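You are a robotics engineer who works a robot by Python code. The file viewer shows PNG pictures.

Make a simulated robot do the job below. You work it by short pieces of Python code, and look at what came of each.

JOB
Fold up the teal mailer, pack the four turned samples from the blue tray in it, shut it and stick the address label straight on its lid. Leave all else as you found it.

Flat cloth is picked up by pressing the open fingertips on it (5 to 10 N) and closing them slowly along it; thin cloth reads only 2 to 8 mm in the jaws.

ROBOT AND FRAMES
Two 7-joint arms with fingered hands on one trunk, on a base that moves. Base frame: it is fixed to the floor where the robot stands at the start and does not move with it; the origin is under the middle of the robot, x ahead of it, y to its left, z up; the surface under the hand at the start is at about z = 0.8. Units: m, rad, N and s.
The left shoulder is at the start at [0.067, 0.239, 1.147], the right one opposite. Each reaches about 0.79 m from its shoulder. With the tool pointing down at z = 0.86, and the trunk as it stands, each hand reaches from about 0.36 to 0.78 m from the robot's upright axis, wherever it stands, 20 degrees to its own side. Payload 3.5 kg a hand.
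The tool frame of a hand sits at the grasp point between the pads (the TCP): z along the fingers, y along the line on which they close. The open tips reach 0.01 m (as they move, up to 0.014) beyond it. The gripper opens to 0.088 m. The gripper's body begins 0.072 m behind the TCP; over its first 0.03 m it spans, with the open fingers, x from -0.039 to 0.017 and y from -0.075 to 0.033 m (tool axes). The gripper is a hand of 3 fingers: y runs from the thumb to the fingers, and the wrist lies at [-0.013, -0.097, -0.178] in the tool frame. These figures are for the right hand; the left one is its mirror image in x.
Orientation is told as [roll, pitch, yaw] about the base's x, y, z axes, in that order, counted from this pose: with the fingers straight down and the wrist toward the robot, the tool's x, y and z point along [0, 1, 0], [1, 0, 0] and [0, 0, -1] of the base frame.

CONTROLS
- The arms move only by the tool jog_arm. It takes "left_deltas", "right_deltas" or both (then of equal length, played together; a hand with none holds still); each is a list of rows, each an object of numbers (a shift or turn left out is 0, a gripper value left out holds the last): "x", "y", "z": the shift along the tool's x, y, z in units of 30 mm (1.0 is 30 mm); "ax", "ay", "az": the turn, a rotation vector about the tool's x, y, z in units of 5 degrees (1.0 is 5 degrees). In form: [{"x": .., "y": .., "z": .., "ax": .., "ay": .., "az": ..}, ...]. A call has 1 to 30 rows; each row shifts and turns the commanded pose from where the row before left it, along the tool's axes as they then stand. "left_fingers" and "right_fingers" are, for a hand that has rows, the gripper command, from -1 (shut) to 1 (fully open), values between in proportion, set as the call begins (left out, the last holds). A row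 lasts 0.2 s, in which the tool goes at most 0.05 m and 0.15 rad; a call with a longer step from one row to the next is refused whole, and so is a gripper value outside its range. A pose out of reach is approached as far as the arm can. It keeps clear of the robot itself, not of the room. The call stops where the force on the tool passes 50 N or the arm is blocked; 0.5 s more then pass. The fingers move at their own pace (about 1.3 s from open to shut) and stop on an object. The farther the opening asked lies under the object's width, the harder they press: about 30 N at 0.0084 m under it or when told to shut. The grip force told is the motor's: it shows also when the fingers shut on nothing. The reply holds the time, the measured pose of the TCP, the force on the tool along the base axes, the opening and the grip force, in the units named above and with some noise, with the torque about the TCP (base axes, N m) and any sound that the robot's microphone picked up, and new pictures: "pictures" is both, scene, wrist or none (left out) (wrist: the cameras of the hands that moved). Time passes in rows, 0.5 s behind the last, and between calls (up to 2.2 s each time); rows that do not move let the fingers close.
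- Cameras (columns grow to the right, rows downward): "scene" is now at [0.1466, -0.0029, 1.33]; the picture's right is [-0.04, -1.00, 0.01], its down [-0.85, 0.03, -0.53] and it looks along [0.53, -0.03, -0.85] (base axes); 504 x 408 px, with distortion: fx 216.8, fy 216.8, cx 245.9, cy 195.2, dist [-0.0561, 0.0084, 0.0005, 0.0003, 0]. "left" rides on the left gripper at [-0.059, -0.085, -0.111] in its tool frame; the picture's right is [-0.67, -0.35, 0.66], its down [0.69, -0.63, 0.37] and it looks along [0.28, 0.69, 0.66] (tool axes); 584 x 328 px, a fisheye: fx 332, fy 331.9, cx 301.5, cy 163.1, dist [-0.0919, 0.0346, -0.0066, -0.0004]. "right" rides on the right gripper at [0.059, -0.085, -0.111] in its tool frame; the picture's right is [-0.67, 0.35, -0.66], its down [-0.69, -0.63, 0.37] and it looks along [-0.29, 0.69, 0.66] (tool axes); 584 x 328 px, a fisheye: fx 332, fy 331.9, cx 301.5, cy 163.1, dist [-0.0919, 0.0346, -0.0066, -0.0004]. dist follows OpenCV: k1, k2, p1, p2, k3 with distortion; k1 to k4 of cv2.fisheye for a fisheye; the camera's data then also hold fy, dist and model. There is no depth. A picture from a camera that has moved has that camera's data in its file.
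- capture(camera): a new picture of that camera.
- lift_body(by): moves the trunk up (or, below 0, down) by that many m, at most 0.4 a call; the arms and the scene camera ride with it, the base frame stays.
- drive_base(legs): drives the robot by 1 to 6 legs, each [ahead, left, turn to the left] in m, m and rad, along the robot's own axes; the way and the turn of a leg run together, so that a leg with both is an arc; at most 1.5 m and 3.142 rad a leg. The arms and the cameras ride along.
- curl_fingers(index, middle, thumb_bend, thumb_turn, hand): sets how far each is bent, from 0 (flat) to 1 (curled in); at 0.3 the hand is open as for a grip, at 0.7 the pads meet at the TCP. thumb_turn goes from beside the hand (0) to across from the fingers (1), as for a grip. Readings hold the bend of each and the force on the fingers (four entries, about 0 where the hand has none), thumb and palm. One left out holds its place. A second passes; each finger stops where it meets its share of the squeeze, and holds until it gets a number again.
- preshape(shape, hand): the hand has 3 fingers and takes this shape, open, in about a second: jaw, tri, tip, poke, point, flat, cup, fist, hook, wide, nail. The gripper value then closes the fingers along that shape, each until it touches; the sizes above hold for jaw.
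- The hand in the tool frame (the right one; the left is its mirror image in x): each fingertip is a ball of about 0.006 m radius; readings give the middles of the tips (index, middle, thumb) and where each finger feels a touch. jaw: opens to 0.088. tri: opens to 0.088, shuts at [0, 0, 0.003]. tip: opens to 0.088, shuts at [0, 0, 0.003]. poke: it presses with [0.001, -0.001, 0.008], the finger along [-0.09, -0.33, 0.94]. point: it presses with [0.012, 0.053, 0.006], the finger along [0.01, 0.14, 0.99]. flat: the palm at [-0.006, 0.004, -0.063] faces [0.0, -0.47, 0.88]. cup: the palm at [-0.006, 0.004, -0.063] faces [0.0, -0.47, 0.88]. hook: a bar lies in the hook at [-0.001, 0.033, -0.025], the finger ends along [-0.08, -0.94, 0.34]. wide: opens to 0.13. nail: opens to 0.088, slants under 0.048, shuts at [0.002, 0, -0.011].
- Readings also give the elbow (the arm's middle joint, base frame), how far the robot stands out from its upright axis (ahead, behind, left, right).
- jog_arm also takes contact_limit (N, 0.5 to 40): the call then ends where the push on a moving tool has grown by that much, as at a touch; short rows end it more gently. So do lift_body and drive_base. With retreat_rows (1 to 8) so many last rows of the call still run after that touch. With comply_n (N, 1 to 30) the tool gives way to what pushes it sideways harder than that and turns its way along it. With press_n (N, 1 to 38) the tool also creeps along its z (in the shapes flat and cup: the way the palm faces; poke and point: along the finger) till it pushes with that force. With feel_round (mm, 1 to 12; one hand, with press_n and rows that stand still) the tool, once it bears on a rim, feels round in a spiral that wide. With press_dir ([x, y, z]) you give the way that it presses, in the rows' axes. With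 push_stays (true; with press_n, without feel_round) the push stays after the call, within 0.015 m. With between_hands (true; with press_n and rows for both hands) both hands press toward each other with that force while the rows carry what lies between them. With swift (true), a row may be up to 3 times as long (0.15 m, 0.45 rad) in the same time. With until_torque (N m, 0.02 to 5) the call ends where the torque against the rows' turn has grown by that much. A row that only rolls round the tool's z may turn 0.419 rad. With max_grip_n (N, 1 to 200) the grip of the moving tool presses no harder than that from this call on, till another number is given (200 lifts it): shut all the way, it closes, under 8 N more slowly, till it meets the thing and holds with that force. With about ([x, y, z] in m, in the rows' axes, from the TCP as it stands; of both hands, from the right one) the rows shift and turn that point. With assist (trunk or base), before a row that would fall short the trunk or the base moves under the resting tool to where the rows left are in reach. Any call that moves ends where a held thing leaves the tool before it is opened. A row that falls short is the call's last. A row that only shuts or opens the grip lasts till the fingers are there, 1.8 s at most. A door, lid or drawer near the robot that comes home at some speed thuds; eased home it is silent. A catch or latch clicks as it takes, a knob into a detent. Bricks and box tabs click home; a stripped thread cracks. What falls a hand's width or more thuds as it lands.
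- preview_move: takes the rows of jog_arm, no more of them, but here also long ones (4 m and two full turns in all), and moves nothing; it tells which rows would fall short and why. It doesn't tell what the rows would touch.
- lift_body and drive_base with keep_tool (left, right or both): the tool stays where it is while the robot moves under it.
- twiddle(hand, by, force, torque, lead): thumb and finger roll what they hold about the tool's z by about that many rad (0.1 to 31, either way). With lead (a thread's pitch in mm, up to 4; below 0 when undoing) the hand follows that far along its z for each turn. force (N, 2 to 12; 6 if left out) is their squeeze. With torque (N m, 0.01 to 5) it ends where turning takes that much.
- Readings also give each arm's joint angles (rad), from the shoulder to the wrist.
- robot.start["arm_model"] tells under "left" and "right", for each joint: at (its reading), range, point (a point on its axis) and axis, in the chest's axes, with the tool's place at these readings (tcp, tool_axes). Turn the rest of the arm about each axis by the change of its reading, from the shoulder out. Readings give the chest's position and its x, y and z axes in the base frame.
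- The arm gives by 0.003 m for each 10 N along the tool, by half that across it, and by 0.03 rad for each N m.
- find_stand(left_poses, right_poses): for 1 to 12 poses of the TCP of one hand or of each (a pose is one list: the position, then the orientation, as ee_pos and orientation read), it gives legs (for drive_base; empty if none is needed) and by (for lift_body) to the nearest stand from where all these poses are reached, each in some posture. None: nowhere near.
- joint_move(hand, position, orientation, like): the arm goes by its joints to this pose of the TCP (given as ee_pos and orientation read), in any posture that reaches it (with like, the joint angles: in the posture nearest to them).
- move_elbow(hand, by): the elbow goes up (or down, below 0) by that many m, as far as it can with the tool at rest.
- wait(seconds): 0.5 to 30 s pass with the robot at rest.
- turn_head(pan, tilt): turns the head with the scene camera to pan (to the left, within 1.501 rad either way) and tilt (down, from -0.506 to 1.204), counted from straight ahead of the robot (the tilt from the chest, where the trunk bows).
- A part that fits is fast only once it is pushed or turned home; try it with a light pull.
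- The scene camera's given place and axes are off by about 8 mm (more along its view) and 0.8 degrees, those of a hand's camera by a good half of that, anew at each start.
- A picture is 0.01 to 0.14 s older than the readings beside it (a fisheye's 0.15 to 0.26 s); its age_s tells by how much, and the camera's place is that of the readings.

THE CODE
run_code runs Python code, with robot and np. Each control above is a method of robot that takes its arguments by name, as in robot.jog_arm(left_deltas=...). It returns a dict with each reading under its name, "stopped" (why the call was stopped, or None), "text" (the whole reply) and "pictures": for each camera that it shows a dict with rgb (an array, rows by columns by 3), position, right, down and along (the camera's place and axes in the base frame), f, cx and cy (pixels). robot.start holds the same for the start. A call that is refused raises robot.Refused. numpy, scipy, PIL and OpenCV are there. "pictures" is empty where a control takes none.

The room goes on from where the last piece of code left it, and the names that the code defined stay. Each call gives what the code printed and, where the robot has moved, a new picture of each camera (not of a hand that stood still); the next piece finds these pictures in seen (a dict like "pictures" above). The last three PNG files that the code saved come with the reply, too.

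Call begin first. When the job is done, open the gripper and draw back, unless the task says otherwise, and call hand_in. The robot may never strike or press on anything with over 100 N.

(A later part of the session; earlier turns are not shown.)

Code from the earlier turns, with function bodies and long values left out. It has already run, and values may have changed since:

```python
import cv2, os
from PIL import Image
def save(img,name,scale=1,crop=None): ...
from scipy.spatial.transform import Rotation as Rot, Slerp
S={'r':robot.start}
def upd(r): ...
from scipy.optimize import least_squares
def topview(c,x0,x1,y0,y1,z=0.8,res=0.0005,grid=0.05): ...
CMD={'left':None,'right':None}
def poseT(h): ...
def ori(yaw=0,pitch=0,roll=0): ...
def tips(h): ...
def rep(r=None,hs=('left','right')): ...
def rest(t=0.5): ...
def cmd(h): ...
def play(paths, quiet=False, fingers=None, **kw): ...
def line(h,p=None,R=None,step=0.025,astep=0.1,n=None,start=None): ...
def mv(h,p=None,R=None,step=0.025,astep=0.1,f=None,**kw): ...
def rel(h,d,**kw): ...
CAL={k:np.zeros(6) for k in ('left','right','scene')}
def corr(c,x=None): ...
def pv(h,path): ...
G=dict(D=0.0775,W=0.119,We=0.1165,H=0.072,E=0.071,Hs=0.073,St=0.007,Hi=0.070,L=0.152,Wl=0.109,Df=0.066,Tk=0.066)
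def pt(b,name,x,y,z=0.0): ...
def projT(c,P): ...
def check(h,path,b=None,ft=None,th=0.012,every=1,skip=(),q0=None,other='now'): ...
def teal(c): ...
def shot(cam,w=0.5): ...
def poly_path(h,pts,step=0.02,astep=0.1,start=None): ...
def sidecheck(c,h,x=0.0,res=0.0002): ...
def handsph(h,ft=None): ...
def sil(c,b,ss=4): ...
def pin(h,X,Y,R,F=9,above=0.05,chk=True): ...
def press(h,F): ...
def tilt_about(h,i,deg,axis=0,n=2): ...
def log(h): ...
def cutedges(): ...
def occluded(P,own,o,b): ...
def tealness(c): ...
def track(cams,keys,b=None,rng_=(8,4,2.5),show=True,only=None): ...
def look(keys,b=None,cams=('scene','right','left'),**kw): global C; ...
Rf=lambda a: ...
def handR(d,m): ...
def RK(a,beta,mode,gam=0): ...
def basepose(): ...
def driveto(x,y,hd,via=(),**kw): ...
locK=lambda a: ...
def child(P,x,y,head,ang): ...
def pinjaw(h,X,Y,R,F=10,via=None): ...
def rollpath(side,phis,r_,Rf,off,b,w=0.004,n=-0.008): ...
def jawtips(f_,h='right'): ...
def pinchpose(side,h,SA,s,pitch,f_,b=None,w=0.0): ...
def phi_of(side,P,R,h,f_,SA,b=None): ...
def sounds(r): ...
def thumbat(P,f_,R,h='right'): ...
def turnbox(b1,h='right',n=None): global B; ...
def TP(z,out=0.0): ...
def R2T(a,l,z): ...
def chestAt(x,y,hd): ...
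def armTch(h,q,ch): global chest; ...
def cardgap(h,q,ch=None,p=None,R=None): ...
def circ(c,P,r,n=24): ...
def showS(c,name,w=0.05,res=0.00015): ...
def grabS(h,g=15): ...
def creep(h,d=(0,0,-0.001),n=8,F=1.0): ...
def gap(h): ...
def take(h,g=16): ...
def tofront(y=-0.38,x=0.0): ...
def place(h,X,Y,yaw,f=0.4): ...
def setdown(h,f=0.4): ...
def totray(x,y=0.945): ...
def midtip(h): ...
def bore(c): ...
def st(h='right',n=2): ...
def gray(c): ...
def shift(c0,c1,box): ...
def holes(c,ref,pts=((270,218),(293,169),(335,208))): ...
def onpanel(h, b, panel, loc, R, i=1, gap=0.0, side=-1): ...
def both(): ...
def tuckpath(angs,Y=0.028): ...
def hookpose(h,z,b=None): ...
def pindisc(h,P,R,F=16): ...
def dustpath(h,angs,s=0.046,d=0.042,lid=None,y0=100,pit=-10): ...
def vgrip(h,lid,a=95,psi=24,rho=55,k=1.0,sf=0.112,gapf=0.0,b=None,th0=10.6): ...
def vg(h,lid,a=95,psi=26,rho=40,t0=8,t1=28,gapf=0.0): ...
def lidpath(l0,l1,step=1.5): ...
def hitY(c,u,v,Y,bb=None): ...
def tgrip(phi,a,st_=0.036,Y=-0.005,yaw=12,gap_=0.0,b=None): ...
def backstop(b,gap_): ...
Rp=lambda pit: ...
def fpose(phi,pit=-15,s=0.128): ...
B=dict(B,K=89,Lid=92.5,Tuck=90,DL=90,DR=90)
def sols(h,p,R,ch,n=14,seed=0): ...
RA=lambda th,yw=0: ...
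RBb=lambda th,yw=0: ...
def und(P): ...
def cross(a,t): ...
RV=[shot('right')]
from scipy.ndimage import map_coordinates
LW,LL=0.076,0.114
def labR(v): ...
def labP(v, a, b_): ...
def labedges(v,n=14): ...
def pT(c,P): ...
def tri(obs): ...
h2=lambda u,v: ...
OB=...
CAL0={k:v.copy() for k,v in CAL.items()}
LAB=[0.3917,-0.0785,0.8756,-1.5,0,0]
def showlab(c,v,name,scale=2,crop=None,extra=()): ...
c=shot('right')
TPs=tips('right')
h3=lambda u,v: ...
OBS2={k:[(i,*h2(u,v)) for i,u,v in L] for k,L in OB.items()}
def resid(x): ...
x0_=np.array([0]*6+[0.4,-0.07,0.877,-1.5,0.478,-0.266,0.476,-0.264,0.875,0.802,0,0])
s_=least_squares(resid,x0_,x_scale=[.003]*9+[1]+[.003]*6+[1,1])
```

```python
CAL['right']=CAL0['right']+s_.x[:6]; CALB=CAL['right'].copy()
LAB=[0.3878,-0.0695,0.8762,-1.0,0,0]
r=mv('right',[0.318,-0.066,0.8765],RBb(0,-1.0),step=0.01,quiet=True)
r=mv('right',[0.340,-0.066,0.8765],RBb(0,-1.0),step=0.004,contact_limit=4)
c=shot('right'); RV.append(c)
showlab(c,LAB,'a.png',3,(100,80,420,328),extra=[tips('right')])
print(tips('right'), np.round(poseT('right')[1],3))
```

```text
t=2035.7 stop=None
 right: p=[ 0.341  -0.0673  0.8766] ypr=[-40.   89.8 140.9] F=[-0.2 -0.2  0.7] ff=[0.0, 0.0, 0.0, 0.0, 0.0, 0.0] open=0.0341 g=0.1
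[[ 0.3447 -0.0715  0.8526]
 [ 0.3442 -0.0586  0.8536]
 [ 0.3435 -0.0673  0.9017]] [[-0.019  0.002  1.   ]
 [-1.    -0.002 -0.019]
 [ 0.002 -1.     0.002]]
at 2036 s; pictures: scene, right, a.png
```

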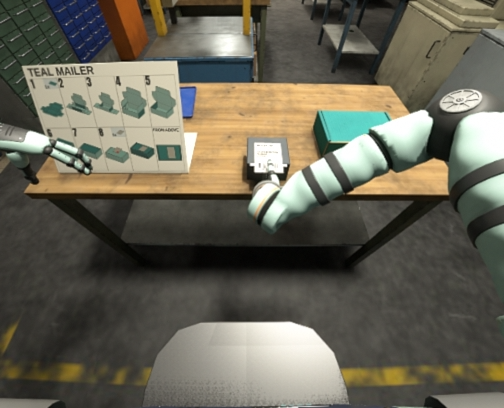

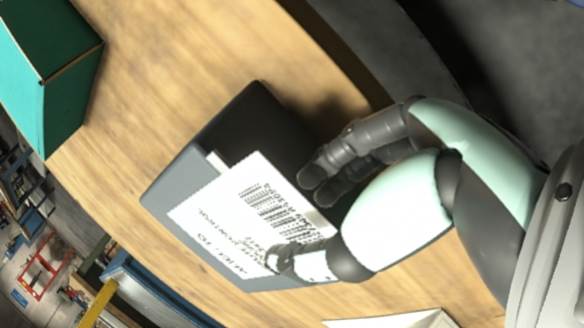

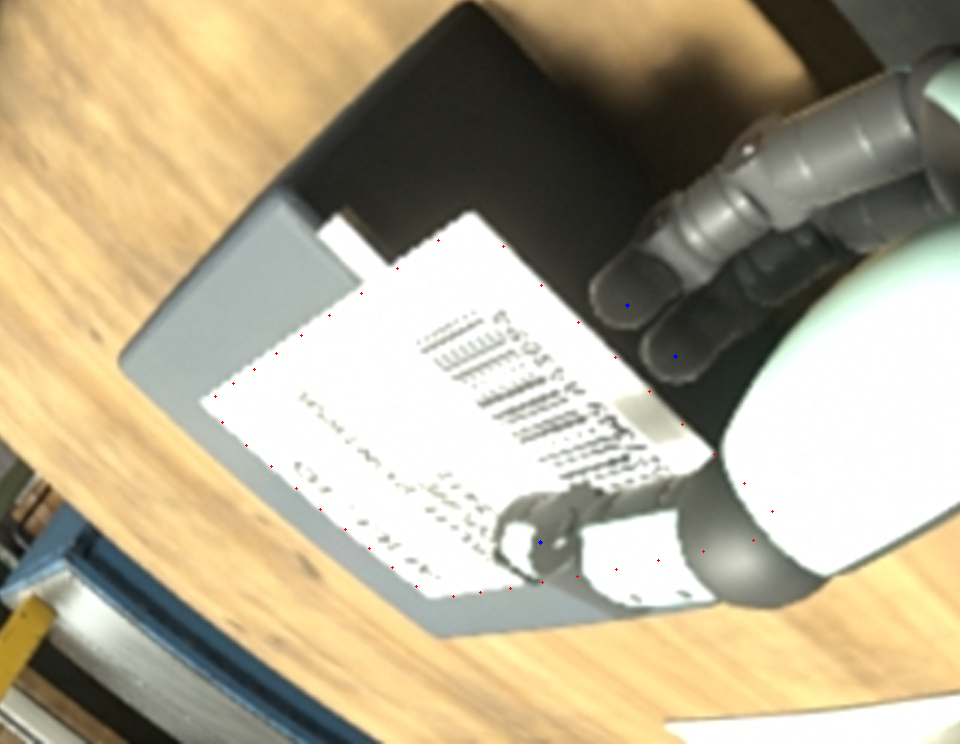

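```python
hold=lambda h,n=1:[cmd(h)]*n
r=play({'right':hold('right',4)},fingers={'right':-0.75},max_grip_n=6)
print(tips('right'))
c=shot('right'); showlab(c,LAB,'a.png',3,(100,80,420,328),extra=[tips('right')])
r=play({'right':hold('right',8)},fingers={'right':-1},max_grip_n=6)
print(tips('right'), sounds(r))
c=shot('right'); showlab(c,LAB,'b.png',3,(100,80,420,328),extra=[tips('right')])
```

```text
t=2040.2 stop=None
 right: p=[ 0.3408 -0.0674  0.8765] ypr=[-45.5  89.8 135.5] F=[0.2 0.6 0.1] ff=[0.0, 0.0, 0.0, 0.1, 0.1, 0.0] open=0.0097 g=0.1
[[ 0.3439 -0.0725  0.8661]
 [ 0.3445 -0.0589  0.8658]
 [ 0.3433 -0.0666  0.8883]]
t=2043.2 stop=None
 right: p=[ 0.3408 -0.0674  0.8766] ypr=[-44.9  89.8 136.2] F=[-0.2  0.6  0.4] ff=[5.5, 2.1, 0.0, 0.1, 7.4, 0.0] open=0.0 g=5.6
  !right_touch: [[0.0045, -0.0014, 0.0025], [-0.0099, -0.0004, 0.0029], [-0.0003, -0.0021, 0.0028]]
[[ 0.3442 -0.0716  0.8739]
 [ 0.3443 -0.0584  0.8727]
 [ 0.3438 -0.0676  0.882 ]] []
at 2044 s; pictures: scene, right, a.png, b.png
```

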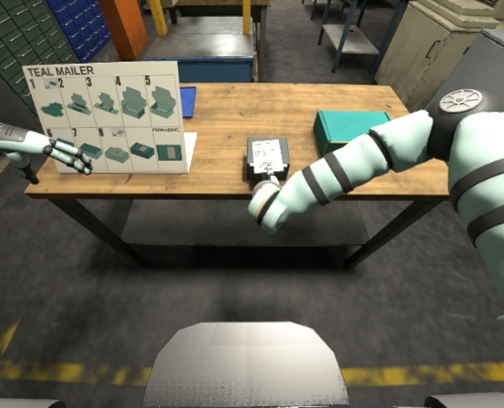

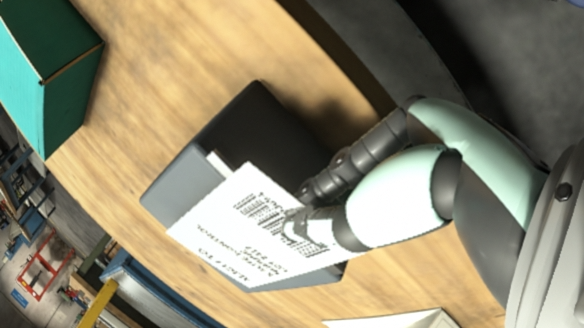

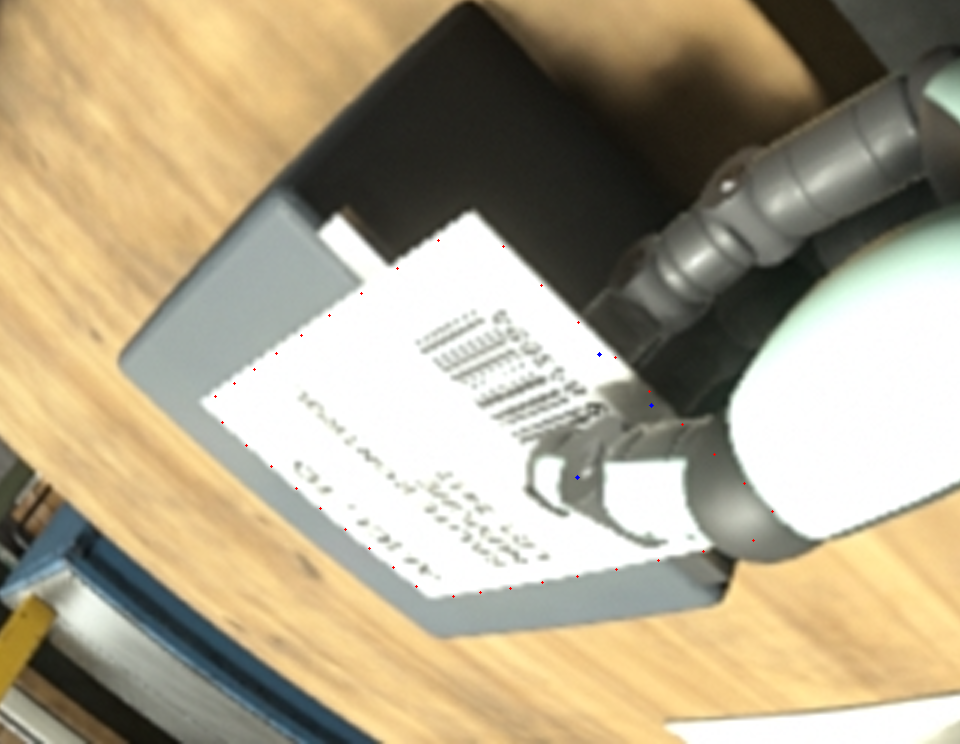

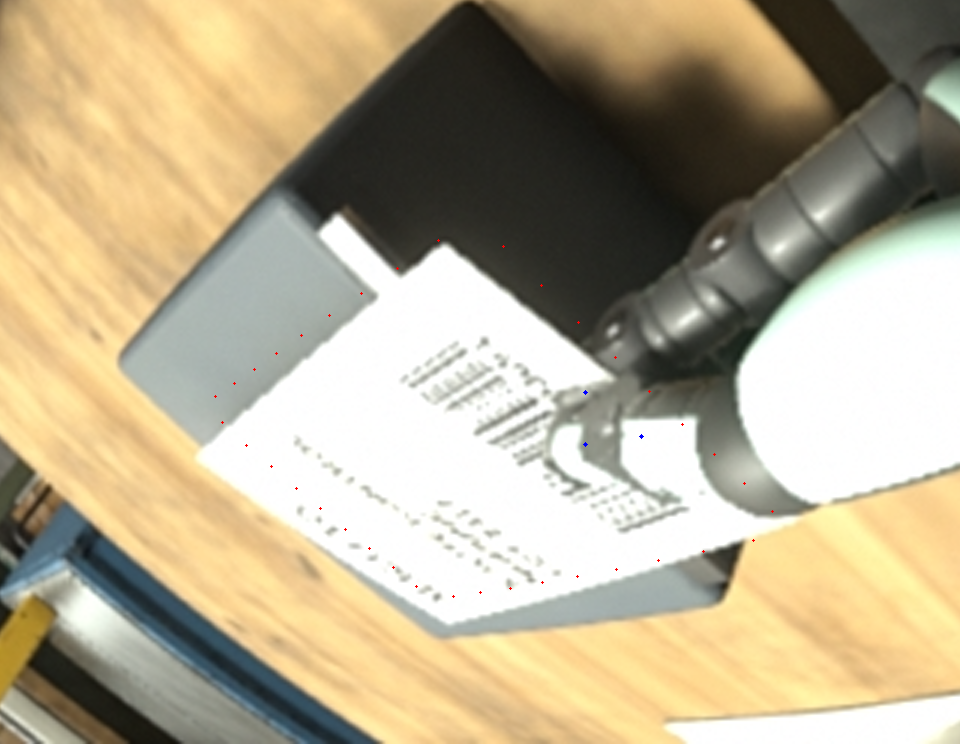

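```python
def fitlab(obs,v0,prior=None):
    # obs: list of (cam, name, u, v)
    CN={'NR':(-LL/2,-LW/2),'NL':(-LL/2,LW/2),'FR':(LL/2,-LW/2),'FL':(LL/2,LW/2)}
    def fun(v):
        o=[]
        for c,k,u,w in obs: o+=list(np.array(projT(c,labP(v,*CN[k])[None]))[0]-np.array((u,w)))
        if prior is not None: o+=list(prior(v))
        return np.array(o)
    s=least_squares(fun,v0,x_scale=[.003]*3+[1]*3); return s.x,s.fun
def inpinch(v):
    T_=tips('right'); m=(T_[2]+(T_[0]+T_[1])/2)/2
    return [ (labR(v)[:,2]@(m-np.array(v[:3])))/0.001 ]
def labscan(c,v,rng=4,step=0.25,n=14,mask=None):
    g=c['rgb'].astype(float).min(2)
    E=labedges(v,n); P=labP(v,E[:,0],E[:,1]); P2=labP(v,E[:,0]+E[:,2]*0.002,E[:,1]+E[:,3]*0.002); P3=labP(v,E[:,0]+E[:,3]*0.002,E[:,1]+E[:,2]*0.002)
    U=np.array(projT(c,P)); U2=np.array(projT(c,P2)); U3=np.array(projT(c,P3))
    t=U3-U; t/=np.linalg.norm(t,axis=1)[:,None]; N=np.stack([t[:,1],-t[:,0]],1); N*=np.sign(((U2-U)*N).sum(1))[:,None]
    ss=np.arange(-rng-2,rng+2.01,step); out=[]
    for i in range(len(E)):
        q=U[i]+ss[:,None]*N[i]
        if q[:,0].min()<1 or q[:,1].min()<1 or q[:,0].max()>g.shape[1]-2 or q[:,1].max()>g.shape[0]-2: continue
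        if mask is not None and mask[int(round(U[i][1])),int(round(U[i][0]))]: continue
        pr_=sum(map_coordinates(g,[q[:,1]+k*t[i,1],q[:,0]+k*t[i,0]],order=1) for k in (-1,0,1))/3
        k=int(1/step); d=pr_[:-2*k]-pr_[2*k:]; d[:k]=0; d[-k:]=0
        j=d.argmax()
        if d[j]>25 and pr_[max(j-k,0)]>150:
            w=np.clip(d-0.6*d[j],0,None)*(np.abs(np.arange(len(d))-j)<=k*1.5); s0=(w*ss[k:-k]).sum()/w.sum()
            out.append((E[i],U[i]+s0*N[i],N[i]))
    return out
def fitedges(cams,v0,prior=None,its=3,masks=None,rng=4):
    v=np.array(v0,float)
    for it in range(its):
        Ms=[(c,labscan(c,v,rng if it==0 else 2.5,mask=None if masks is None else masks[i])) for i,c in enumerate(cams)]
        def fun(v):
            o=[]
            for c,M in Ms:
                if not M: continue
                E=np.array([m[0] for m in M]); U=np.array([m[1] for m in M]); N=np.array([m[2] for m in M])
                o+=list(((np.array(projT(c,labP(v,E[:,0],E[:,1])))-U)*N).sum(1))
            if prior is not None: o+=list(prior(v))
            return np.array(o)
        s=least_squares(fun,v,x_scale=[.003]*3+[1]*3,loss='soft_l1',f_scale=0.4); v=s.x
    return v,[len(M) for c,M in Ms],round(float(np.median(np.abs(s.fun))),2)
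cc_=corr(c)
v1,fr_=fitlab([(cc_,'NR',*h3(445,243)),(cc_,'FR',*h3(197,458)),(cc_,'FL',*h3(450,624))],LAB,inpinch)
print(np.round(v1,4),np.round(fr_,1))
v1,n_,e_=fitedges([cc_],v1,inpinch); print(np.round(v1,4),n_,e_)
showlab(c,v1,'a.png',3,(100,80,420,328),extra=[tips('right')])
```

```text
[ 0.3886 -0.0664  0.8802  2.6228 -2.9595 -5.1032] [ 0.  -0.   0.1  0.1 -0.1 -0.1 -0.1]
[ 0.387  -0.0674  0.8816  2.3237 -2.8178 -5.0118] [49] 0.09
at 2044 s; pictures: a.png
```

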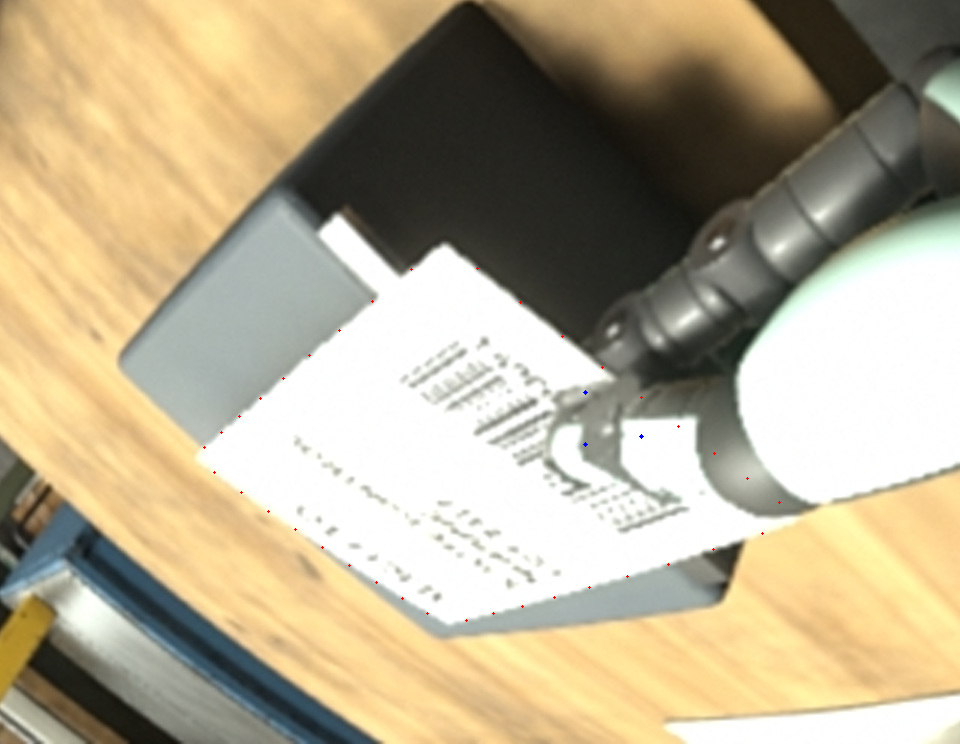

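```python
def lab2hand(v,h='right'):
    p,R=poseT(h); return R.T@(np.array(v[:3])-p), R.T@labR(v)
def hand2lab(rel_,pR=None):
    p,R=pR or poseT('right'); Rl=R@rel_[1]
    y,pi_,ro=Rot.from_matrix(Rl).as_euler('ZYX',degrees=True)
    return np.array([*(p+R@rel_[0]),y,pi_,ro])
LH=lab2hand(v1)
r=rel('right',[-0.003,0,0.006],step=0.002); print(sounds(r))
c=shot('right'); v,n_,e_=fitedges([corr(c)],hand2lab(LH),inpinch,rng=8); print(np.round(v,4),n_,e_)
showlab(c,v,'a.png',3,(100,80,420,328))
```

```text
t=2047.3 stop=None
 right: p=[ 0.3386 -0.0681  0.8818] ypr=[-48.9  89.8 132.1] F=[-0.8 -0.8  0.1] ff=[5.1, 2.5, 0.1, 0.0, 7.4, 0.0] open=0.0 g=6.5
  !right_touch: [[0.0038, -0.0012, 0.0035], [-0.0101, -0.0009, 0.0017], [-0.0002, -0.0009, 0.0031]]
[]
[ 0.3848 -0.0664  0.8871  2.4151 -3.2874 -3.2388] [50] 0.09
at 2048 s; pictures: scene, right, a.png
```

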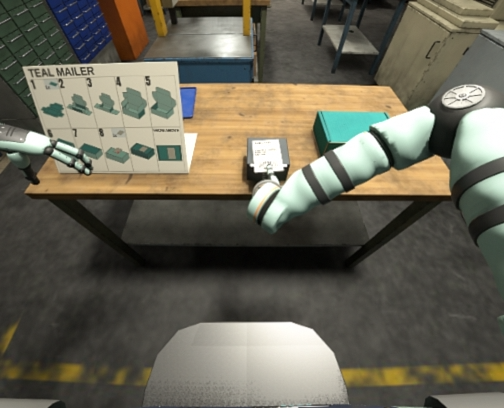

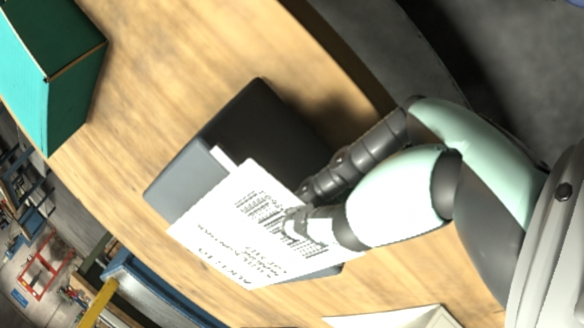

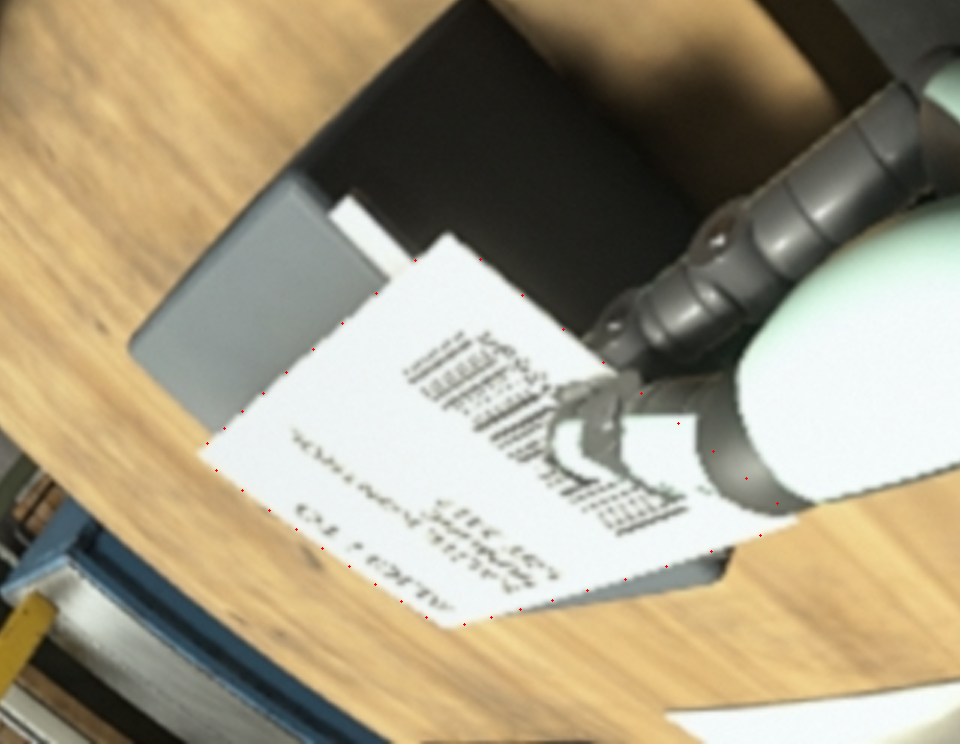

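```python
r=rel('right',[0,0,0.02],step=0.004,quiet=True)
r=rel('right',[0,0,0.05],step=0.01)
c=shot('right'); v,n_,e_=fitedges([corr(c)],hand2lab(LH),inpinch,rng=8); print(np.round(v,4),n_,e_)
LH=lab2hand(v); print(np.round(LH[0],4))
showlab(c,v,'a.png',3,(100,80,420,328))
print(G)
for bx,by in ((-0.12,-0.25),(-0.10,-0.32),(-0.15,-0.3),(-0.08,-0.28)):
    ch=chestAt(bx,by,0)
    o=sols('right',[0.486,-0.396,0.90],RBb(18),ch,n=1); print(bx,by,'R',[(round(m,2),np.round(q,1).tolist()) for m,q,i in o])
    o=sols('right',[0.43,-0.396,0.89],RBb(18),ch,n=1); print(bx,by,'R',[(round(m,2),np.round(q,1).tolist()) for m,q,i in o])
    for yw in (-60,-80,-95):
        o=sols('left',[0.58,-0.35,0.88],ori(yw,0,0),ch,n=1); print('   L',yw,[(round(m,2),np.round(q,1).tolist()) for m,q,i in o])
```

```text
t=2053.4 stop=None
 right: p=[ 0.3396 -0.0667  0.9511] ypr=[-53.1  89.8 128. ] F=[0.  0.8 1. ] ff=[4.5, 2.6, 0.0, 0.0, 7.0, 0.1] open=0.0 g=6.0
  !right_touch: [[0.0054, -0.0005, 0.004], [-0.0093, -0.0003, 0.0031], [0.0003, -0.0007, 0.0026]]
[ 0.3851 -0.0662  0.9569  2.5493 -4.3399 -0.4407] [51] 0.07
[-0.0014 -0.0059  0.0455]
{'D': 0.0775, 'W': 0.119, 'We': 0.1165, 'H': 0.072, 'E': 0.073, 'Hs': 0.073, 'St': 0.007, 'Hi': 0.07, 'L': 0.152, 'Wl': 0.109, 'Df': 0.066, 'Tk': 0.066, 'h': 0.0014}
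-0.12 -0.25 R [(np.float64(0.68), [1.8, 0.9, -1.8, 1.8, 1.2, -1.1, -1.2])]
-0.12 -0.25 R [(np.float64(0.47), [1.8, 0.9, -1.9, 2.0, 1.2, -1.2, -1.0])]
   L -60 []
   L -80 []
   L -95 []
-0.1 -0.32 R [(np.float64(0.71), [1.8, 0.7, -1.8, 1.8, 1.3, -1.3, -1.0])]
-0.1 -0.32 R [(np.float64(0.5), [1.8, 0.7, -1.8, 2.0, 1.3, -1.4, -0.8])]
   L -60 [(np.float64(0.29), [1.6, 0.2, -1.1, 0.3, 2.0, -1.1, -0.4])]
   L -80 []
   L -95 []
-0.15 -0.3 R [(np.float64(0.83), [1.7, 0.7, -1.7, 1.6, 1.3, -1.2, -1.3])]
-0.15 -0.3 R [(np.float64(0.66), [1.8, 0.8, -1.8, 1.9, 1.2, -1.3, -1.0])]
   L -60 []
   L -80 []
   L -95 []
-0.08 -0.28 R [(np.float64(0.56), [1.8, 0.9, -1.8, 2.0, 1.2, -1.3, -1.0])]
-0.08 -0.28 R [(np.float64(0.36), [1.8, 0.9, -1.9, 2.2, 1.2, -1.4, -0.8])]
   L -60 [(np.float64(0.44), [1.6, 0.1, -1.1, 0.5, 1.9, -1.1, -0.3])]
   L -80 []
   L -95 []
at 2054 s; pictures: scene, right, a.png
```

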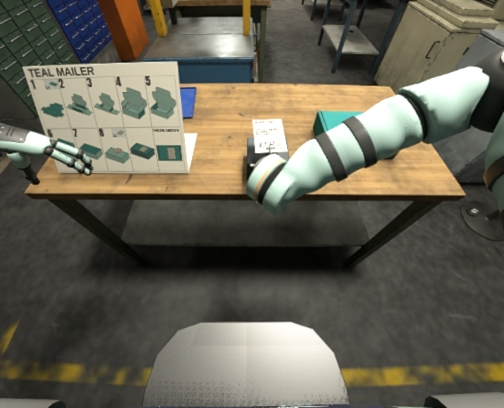

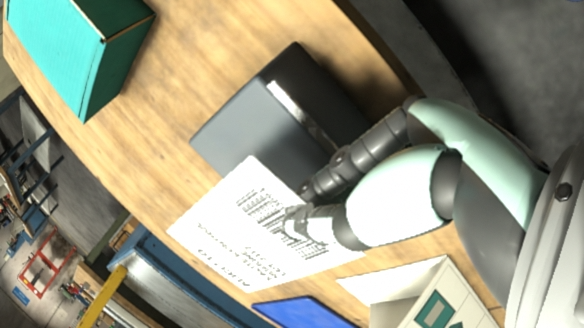

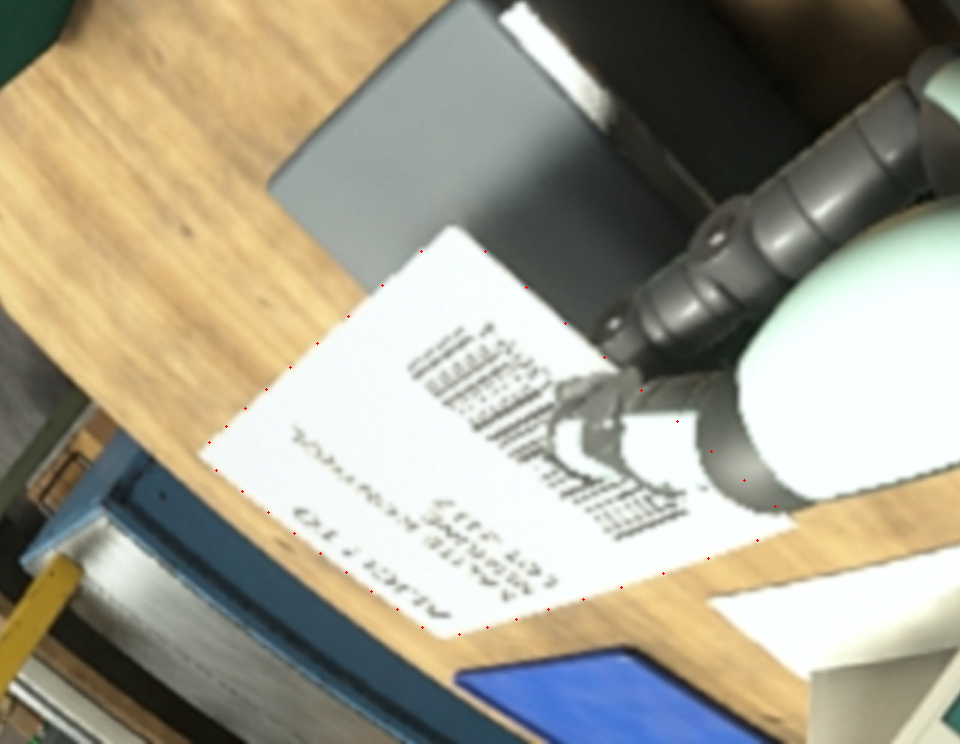

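```python
for bx,by,hd in ((-0.05,-0.36,0),(-0.06,-0.33,-10),(-0.04,-0.33,-10),(-0.06,-0.28,-20),(-0.03,-0.30,-15)):
    ch=chestAt(bx,by,hd)
    s1=[]
    for p in ([0.486,-0.396,0.90],[0.44,-0.396,0.89],[0.47,-0.396,0.96]):
        o=sols('right',p,RBb(20),ch,n=1); s1+=[(round(float(m),2),np.round(q,1).tolist()) for m,q,i in o]
    print(bx,by,hd,'R',s1)
    for yw,pi_ in ((-50,-10),(-70,-10),(-70,-25)):
        o=sols('left',[0.578,-0.396,0.885],ori(yw,pi_,0),ch,n=1); print('   L',yw,pi_,[(round(float(m),2),np.round(q,1).tolist()) for m,q,i in o])
```

```text
-0.05 -0.36 0 R [(0.62, [1.8, 0.6, -1.7, 1.9, 1.4, -1.4, -0.9]), (0.47, [1.8, 0.6, -1.8, 2.0, 1.4, -1.5, -0.7]), (0.52, [1.9, 0.7, -1.7, 2.0, 1.5, -1.5, -0.9])]
   L -50 -10 [(0.82, [1.2, 0.4, -0.8, 1.2, 1.3, -1.1, 0.3])]
   L -70 -10 [(0.83, [1.4, 0.4, -1.0, 1.0, 1.9, -1.0, -0.3])]
   L -70 -25 [(0.88, [1.2, 0.5, -0.9, 1.1, 2.0, -0.8, -0.6])]
-0.06 -0.33 -10 R [(0.78, [1.8, 0.5, -1.7, 1.7, 1.4, -1.4, -1.1]), (0.6, [1.8, 0.5, -1.7, 1.9, 1.3, -1.4, -0.9]), (0.67, [1.9, 0.6, -1.6, 1.8, 1.5, -1.5, -1.1])]
   L -50 -10 [(0.96, [1.1, 0.6, -0.7, 1.4, 1.2, -1.1, 0.4])]
   L -70 -10 [(1.02, [1.3, 0.6, -0.9, 1.2, 1.8, -1.0, -0.2])]
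   L -70 -25 [(1.02, [1.1, 0.7, -0.8, 1.3, 1.8, -0.7, -0.4])]
-0.04 -0.33 -10 R [(0.69, [1.8, 0.5, -1.7, 1.8, 1.4, -1.4, -1.0]), (0.53, [1.8, 0.5, -1.7, 2.0, 1.3, -1.5, -0.8]), (0.59, [1.9, 0.6, -1.6, 1.9, 1.5, -1.5, -1.0])]
   L -50 -10 [(0.96, [1.1, 0.6, -0.7, 1.5, 1.2, -1.2, 0.5])]
   L -70 -10 [(1.05, [1.2, 0.6, -0.9, 1.3, 1.7, -1.0, -0.1])]
   L -70 -25 [(1.08, [1.1, 0.7, -0.8, 1.4, 1.7, -0.8, -0.3])]
-0.06 -0.28 -20 R [(0.83, [1.8, 0.4, -1.7, 1.6, 1.4, -1.2, -1.3]), (0.69, [1.8, 0.5, -1.7, 1.8, 1.3, -1.3, -1.1]), (0.76, [1.9, 0.5, -1.6, 1.7, 1.5, -1.4, -1.3])]
   L -50 -10 [(1.0, [1.0, 0.7, -0.6, 1.5, 1.1, -1.2, 0.6])]
   L -70 -10 [(1.15, [1.1, 0.8, -0.8, 1.3, 1.6, -1.0, 0.0])]
   L -70 -25 [(1.08, [1.0, 0.8, -0.7, 1.4, 1.6, -0.7, -0.2])]
-0.03 -0.3 -15 R [(0.68, [1.8, 0.5, -1.7, 1.8, 1.3, -1.3, -1.1]), (0.52, [1.8, 0.5, -1.7, 2.0, 1.3, -1.4, -0.9]), (0.58, [1.9, 0.6, -1.6, 1.9, 1.5, -1.4, -1.1])]
   L -50 -10 [(0.93, [1.0, 0.6, -0.7, 1.6, 1.1, -1.3, 0.6])]
   L -70 -10 [(1.08, [1.1, 0.7, -0.8, 1.4, 1.6, -1.1, 0.1])]
   L -70 -25 [(1.01, [1.0, 0.7, -0.7, 1.5, 1.5, -0.8, -0.2])]
at 2054 s; pictures: none, as the robot has not moved
```

```python
r=rel('right',[0,0,0.015],quiet=True)
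r=driveto(-0.05,-0.33,-10,via=[(-0.19,-0.30,0)]) if False else None
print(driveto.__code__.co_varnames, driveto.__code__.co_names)
r=driveto(-0.2,-0.30,0); print(r['stopped'])
r=driveto(-0.05,-0.33,-10); print(r['stopped'])
CMD['right']=None; CMD['left']=None
rep()
c=shot('right'); v,n_,e_=fitedges([corr(c)],hand2lab(LH),inpinch,rng=8); print(np.round(v,4),n_,e_)
LH=lab2hand(v); print(np.round(LH[0],4))
showlab(c,v,'a.png',2)
```

```text
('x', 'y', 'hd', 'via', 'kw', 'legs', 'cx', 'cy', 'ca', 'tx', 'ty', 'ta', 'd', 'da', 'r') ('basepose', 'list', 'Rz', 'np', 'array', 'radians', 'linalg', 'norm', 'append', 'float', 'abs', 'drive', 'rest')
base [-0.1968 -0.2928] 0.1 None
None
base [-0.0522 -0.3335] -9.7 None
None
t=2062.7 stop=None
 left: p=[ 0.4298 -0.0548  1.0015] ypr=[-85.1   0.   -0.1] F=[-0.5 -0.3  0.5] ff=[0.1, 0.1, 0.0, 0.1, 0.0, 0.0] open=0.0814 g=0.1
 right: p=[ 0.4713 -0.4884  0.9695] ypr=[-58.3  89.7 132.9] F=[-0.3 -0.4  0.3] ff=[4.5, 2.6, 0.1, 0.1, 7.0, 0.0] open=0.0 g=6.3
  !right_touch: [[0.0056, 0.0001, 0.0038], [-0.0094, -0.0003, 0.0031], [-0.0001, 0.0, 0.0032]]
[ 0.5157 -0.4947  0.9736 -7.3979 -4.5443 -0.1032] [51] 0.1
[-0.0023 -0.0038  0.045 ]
at 2063 s; pictures: scene, right, left, a.png
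```

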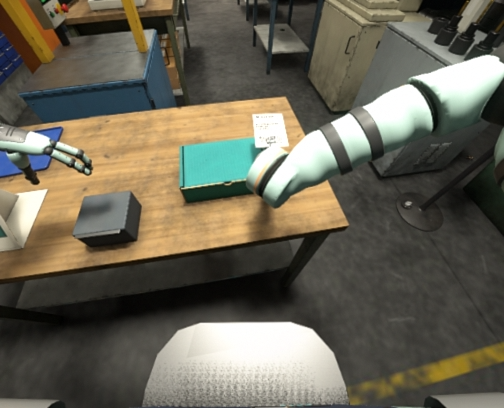

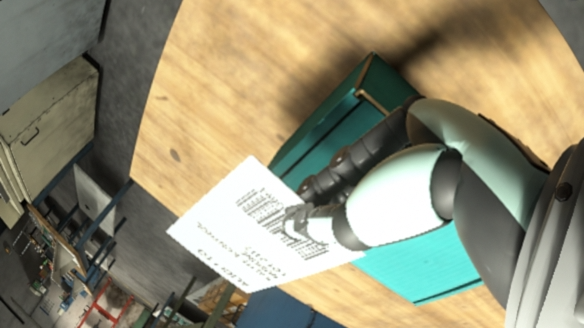

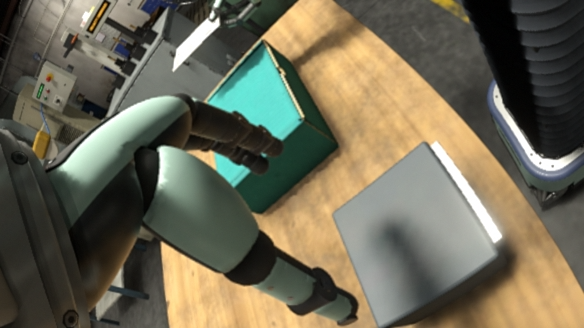

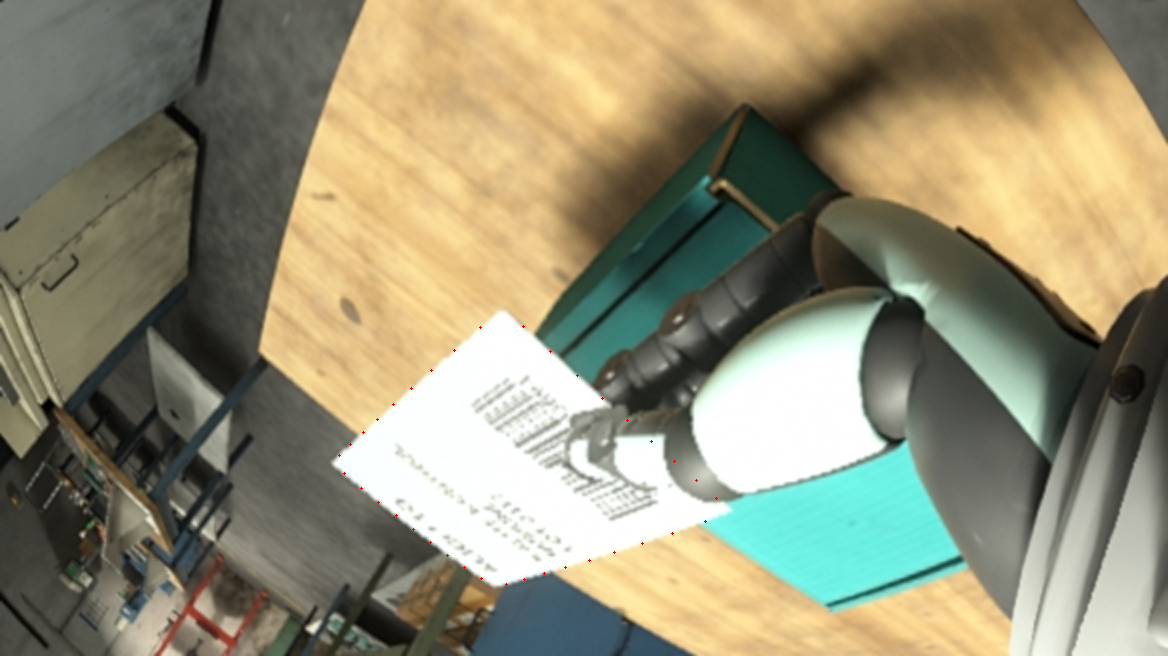

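```python
r=upd(robot.preshape(shape='poke',hand='left')); rest(1.0); CMD['left']=None
print(np.round(S['r']['left_fingertips'],4), S['r']['left_shape'])
pl=line('left',[0.60,-0.28,0.975],ori(-75,-5,0))
print(pv('left',pl)); check('left',pl,B,th=0.06)
r=play({'left':pl})
print(S['r']['right_finger forces'])
```

```text
[[-0.0024  0.      0.0027]
 [ 0.0087 -0.0024 -0.0385]
 [-0.0052 -0.0021 -0.0347]] poke
every row is in reach
left ikerr 0.0 q [ 1.33  0.87 -0.79  1.2   2.13 -1.4  -0.25] {}
t=2070.7 stop=None
 left: p=[ 0.598  -0.2809  0.9727] ypr=[-75.1  -4.5  -0.3] F=[ 0.2 -0.6  0.4] ff=[0.0, 0.0, 0.0, 0.0, 0.0, 0.0] open=0.0 g=0.0
  !right_touch: [[0.0045, 0.0005, 0.004], [-0.0088, -0.0003, 0.0025], [0.0002, -0.0006, 0.0029]]
[4.9, 2.7, 0.1, 0.1, 7.6, 0.0]
at 2071 s; pictures: scene, right, left
```

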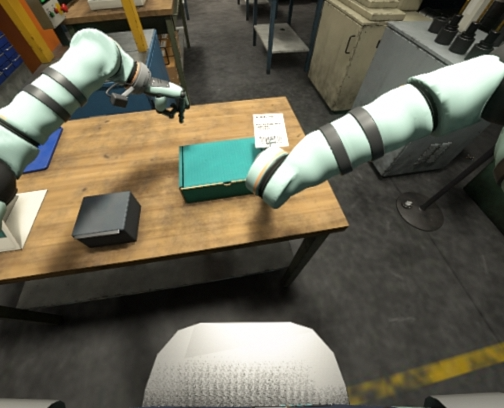

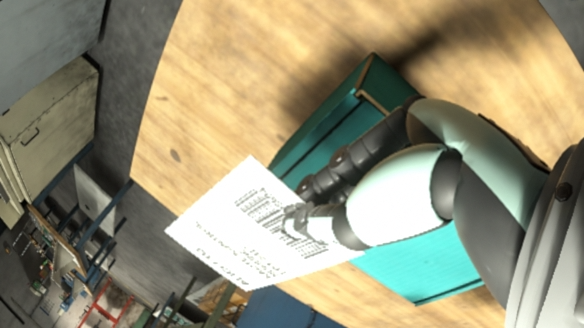

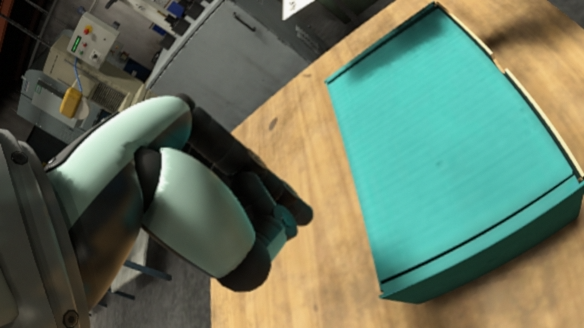

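```python
cl=shot('left'); cs=shot('scene'); cr_=shot('right')
print(np.array(projT(corr(cl),tips('left'))))
save(topview(corr(cl),0.43,0.63,-0.52,-0.24,z=0.875,res=0.00025,grid=0.02),'a.png')
showlab(cl,hand2lab(LH),'b.png',2,extra=[tips('left')])
save(topview(corr(cs),0.43,0.63,-0.52,-0.24,z=0.875,res=0.0005,grid=0.02),'c.png')
```

```text
[[293.2479 211.661 ]
 [210.2899 206.2871]
 [237.1334 186.2177]]
at 2072 s; pictures: scene, a.png, b.png, c.png
```

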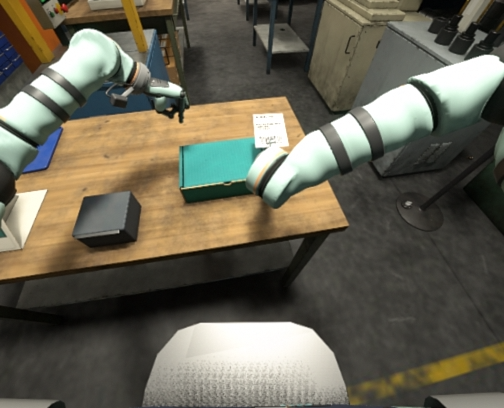

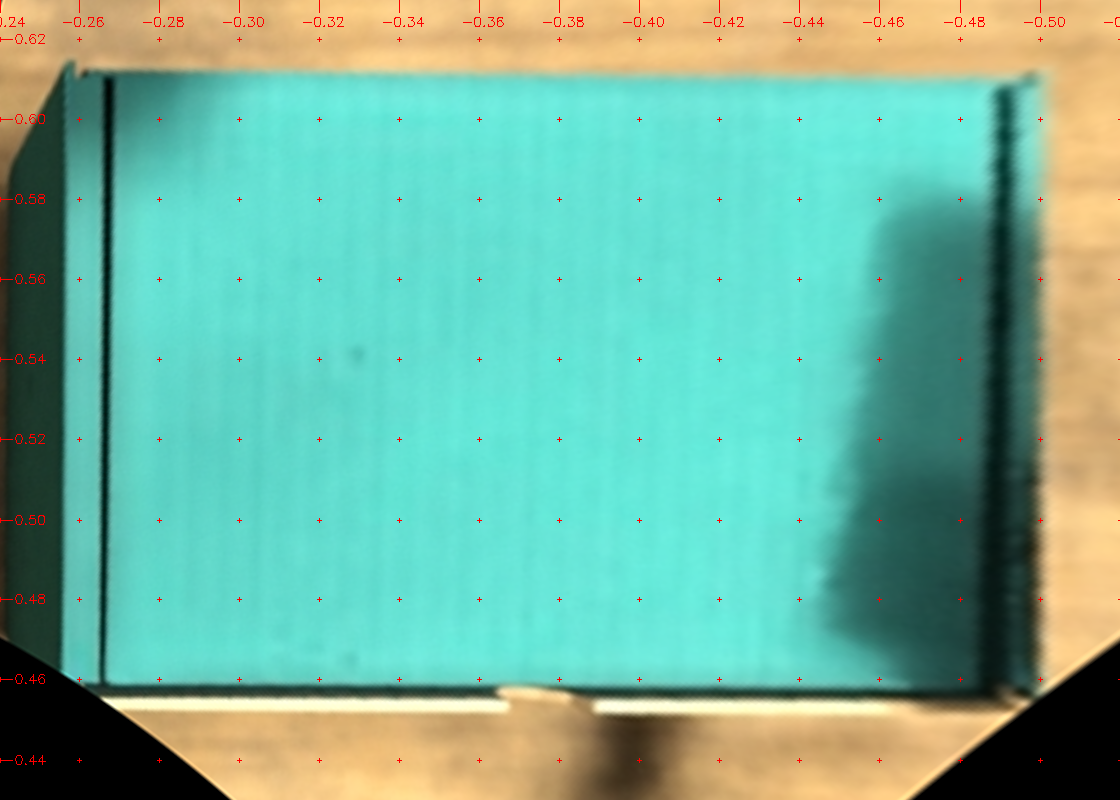

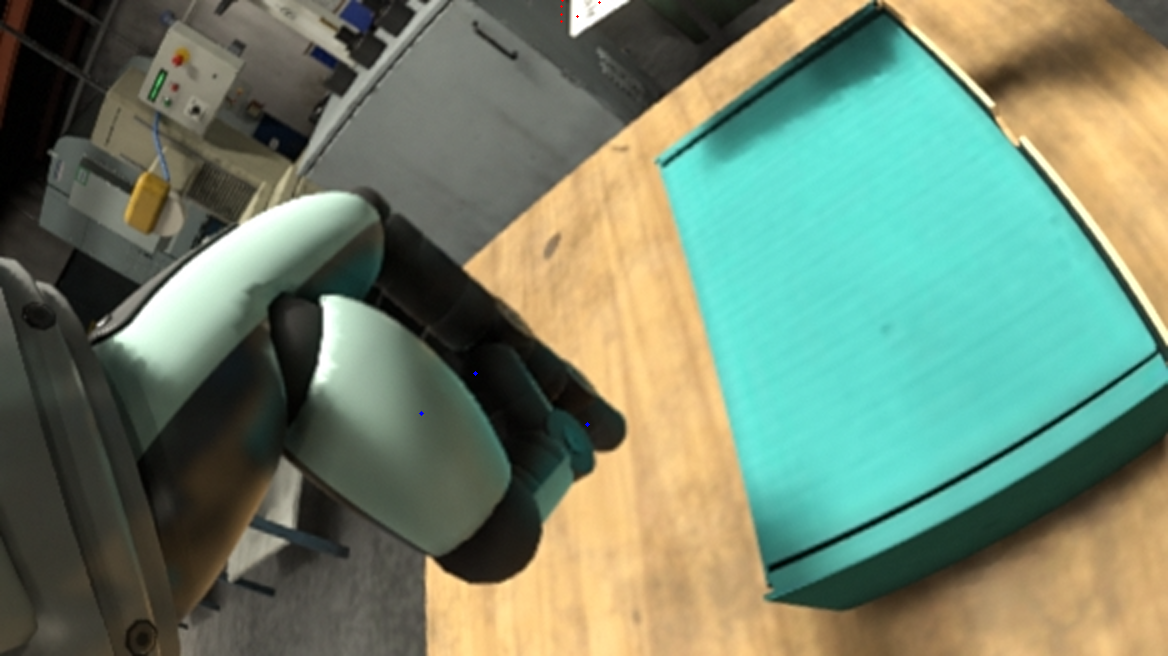

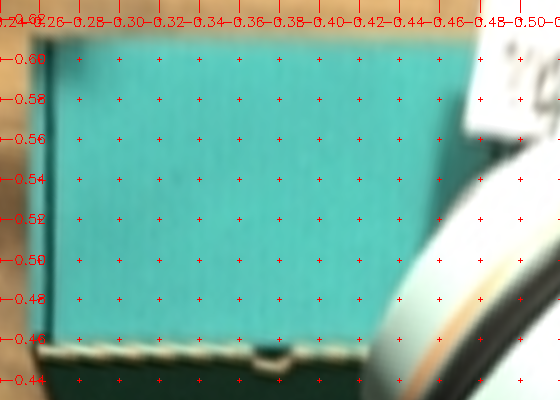

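```python
B=dict(B,x=0.532,y=-0.378,yaw=-0.4,K=90,F=90,Lid=91.5)
print(pt(B,'Lid',0.02,0,-0.0014),pt(B,'Lid',0.14,0,-0.0014))
c=shot('right'); v,n_,e_=fitedges([corr(c)],hand2lab(LH),inpinch,rng=8); print(np.round(v,4),n_,e_)
LH=lab2hand(v); print(np.round(LH[0],4))
def labpose(far,th,yw=-0.4,ro=0):
    v=np.array([0,0,0,yw,th,ro],float); Rl=labR(v); cen=np.array(far)-Rl[:,0]*LL/2
    R=Rl@LH[1].T; return cen-R@LH[0],R
FAR=np.array([0.590,-0.3968,0.8755])
for th in (6,8,10,12,14,16):
    pR=labpose(FAR,th); print(th,np.round(pR[0],4),end=' '); check('right',[pR],B,th=0.02)
```

```text
[ 0.5894 -0.3784  0.8781] [ 0.4695 -0.3776  0.8749]
[ 0.5151 -0.496   0.9731 -7.8602 -4.4281 -1.5988] [51] 0.09
[ 0.0002 -0.0046  0.0455]
6 [ 0.4879 -0.3932  0.8851] right ikerr 0.0 q [ 1.79  0.42 -1.78  1.76  1.15 -1.43 -0.78] {'F': (-6, 'middle1', 0), 'Lid': (-6, 'middle2', 0), 'Tuck': (-3, 'middle1', 0)}
8 [ 0.4883 -0.3932  0.8887] right ikerr 0.0 q [ 1.8   0.43 -1.76  1.75  1.2  -1.41 -0.83] {'F': (-6, 'middle1', 0), 'Lid': (-6, 'middle2', 0), 'Tuck': (-3, 'middle1', 0)}
10 [ 0.4888 -0.3932  0.8922] right ikerr 0.0001 q [ 1.8   0.44 -1.74  1.74  1.26 -1.41 -0.88] {'F': (-6, 'middle1', 0), 'Lid': (-7, 'middle2', 0), 'Tuck': (-3, 'middle1', 0)}
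12 [ 0.4895 -0.3932  0.8957] right ikerr 0.0001 q [ 1.81  0.45 -1.72  1.73  1.31 -1.4  -0.93] {'F': (-5, 'middle1', 0), 'Lid': (-7, 'middle1', 0), 'Tuck': (-3, 'middle1', 0)}
14 [ 0.4902 -0.3932  0.8992] right ikerr 0.0001 q [ 1.81  0.46 -1.69  1.72  1.36 -1.4  -0.98] {'F': (-1, 'middle1', 0), 'Lid': (-2, 'middle1', 0), 'Tuck': (1, 'middle1', 0)}
16 [ 0.4911 -0.3932  0.9027] right ikerr 0.0001 q [ 1.81  0.46 -1.67  1.7   1.42 -1.41 -1.02] {'F': (3, 'middle1', 0), 'Lid': (2, 'middle1', 0), 'Tuck': (5, 'middle1', 0)}
at 2073 s; pictures: scene
```

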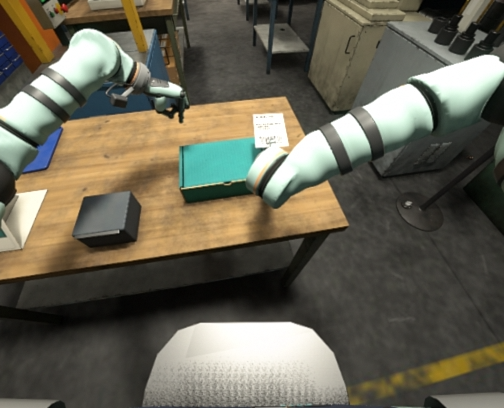

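```python
p1,R1=labpose(FAR+[0,0,0.05],17); p2,R2=labpose(FAR+[0,0,0.015],17)
pr=poly_path('right',[(p1,R1),(p2,R2)],step=0.012)
print(len(pr),pv('right',pr)); check('right',pr,B,th=0.03)
r=play({'right':pr})
def seelab(rng=6):
    global LH,cR_,cL_
    cR_=shot('right',0.3); cL_=shot('left',0.1) if False else robot.capture(camera='left')['pictures']['left']
    return
cR_=shot('right'); cL_=shot('left')
v,n_,e_=fitedges([corr(cR_)],hand2lab(LH),inpinch,rng=8); print('R',np.round(v,4),n_,e_, 'far',np.round(labP(v,LL/2,0),4))
LH=lab2hand(v)
showlab(cR_,v,'a.png',2); showlab(cL_,v,'b.png',2)
```

```text
12 every row is in reach
right ikerr 0.0 q [ 1.86  0.48 -1.68  1.7   1.49 -1.39 -1.05] {'F': (18, 'middle1', 11), 'Lid': (19, 'middle1', 11), 'Tuck': (21, 'middle1', 11)}
t=2075.6 stop=None
 right: p=[ 0.4913 -0.3949  0.9175] ypr=[176.3  68.8  -0.1] F=[-0.3 -0.  -0.1] ff=[5.0, 2.5, 0.1, 0.1, 7.5, 0.0] open=0.0 g=5.7
  !right_touch: [[0.0058, 0.0002, 0.0035], [-0.0089, -0.0003, 0.0034], [-0.0005, 0.0004, 0.0037]]
R [ 0.5362 -0.3958  0.907   0.2027 17.4233  0.3674] [51] 0.12 far [ 0.5906 -0.3956  0.8899]
at 2077 s; pictures: scene, right, a.png, b.png
```

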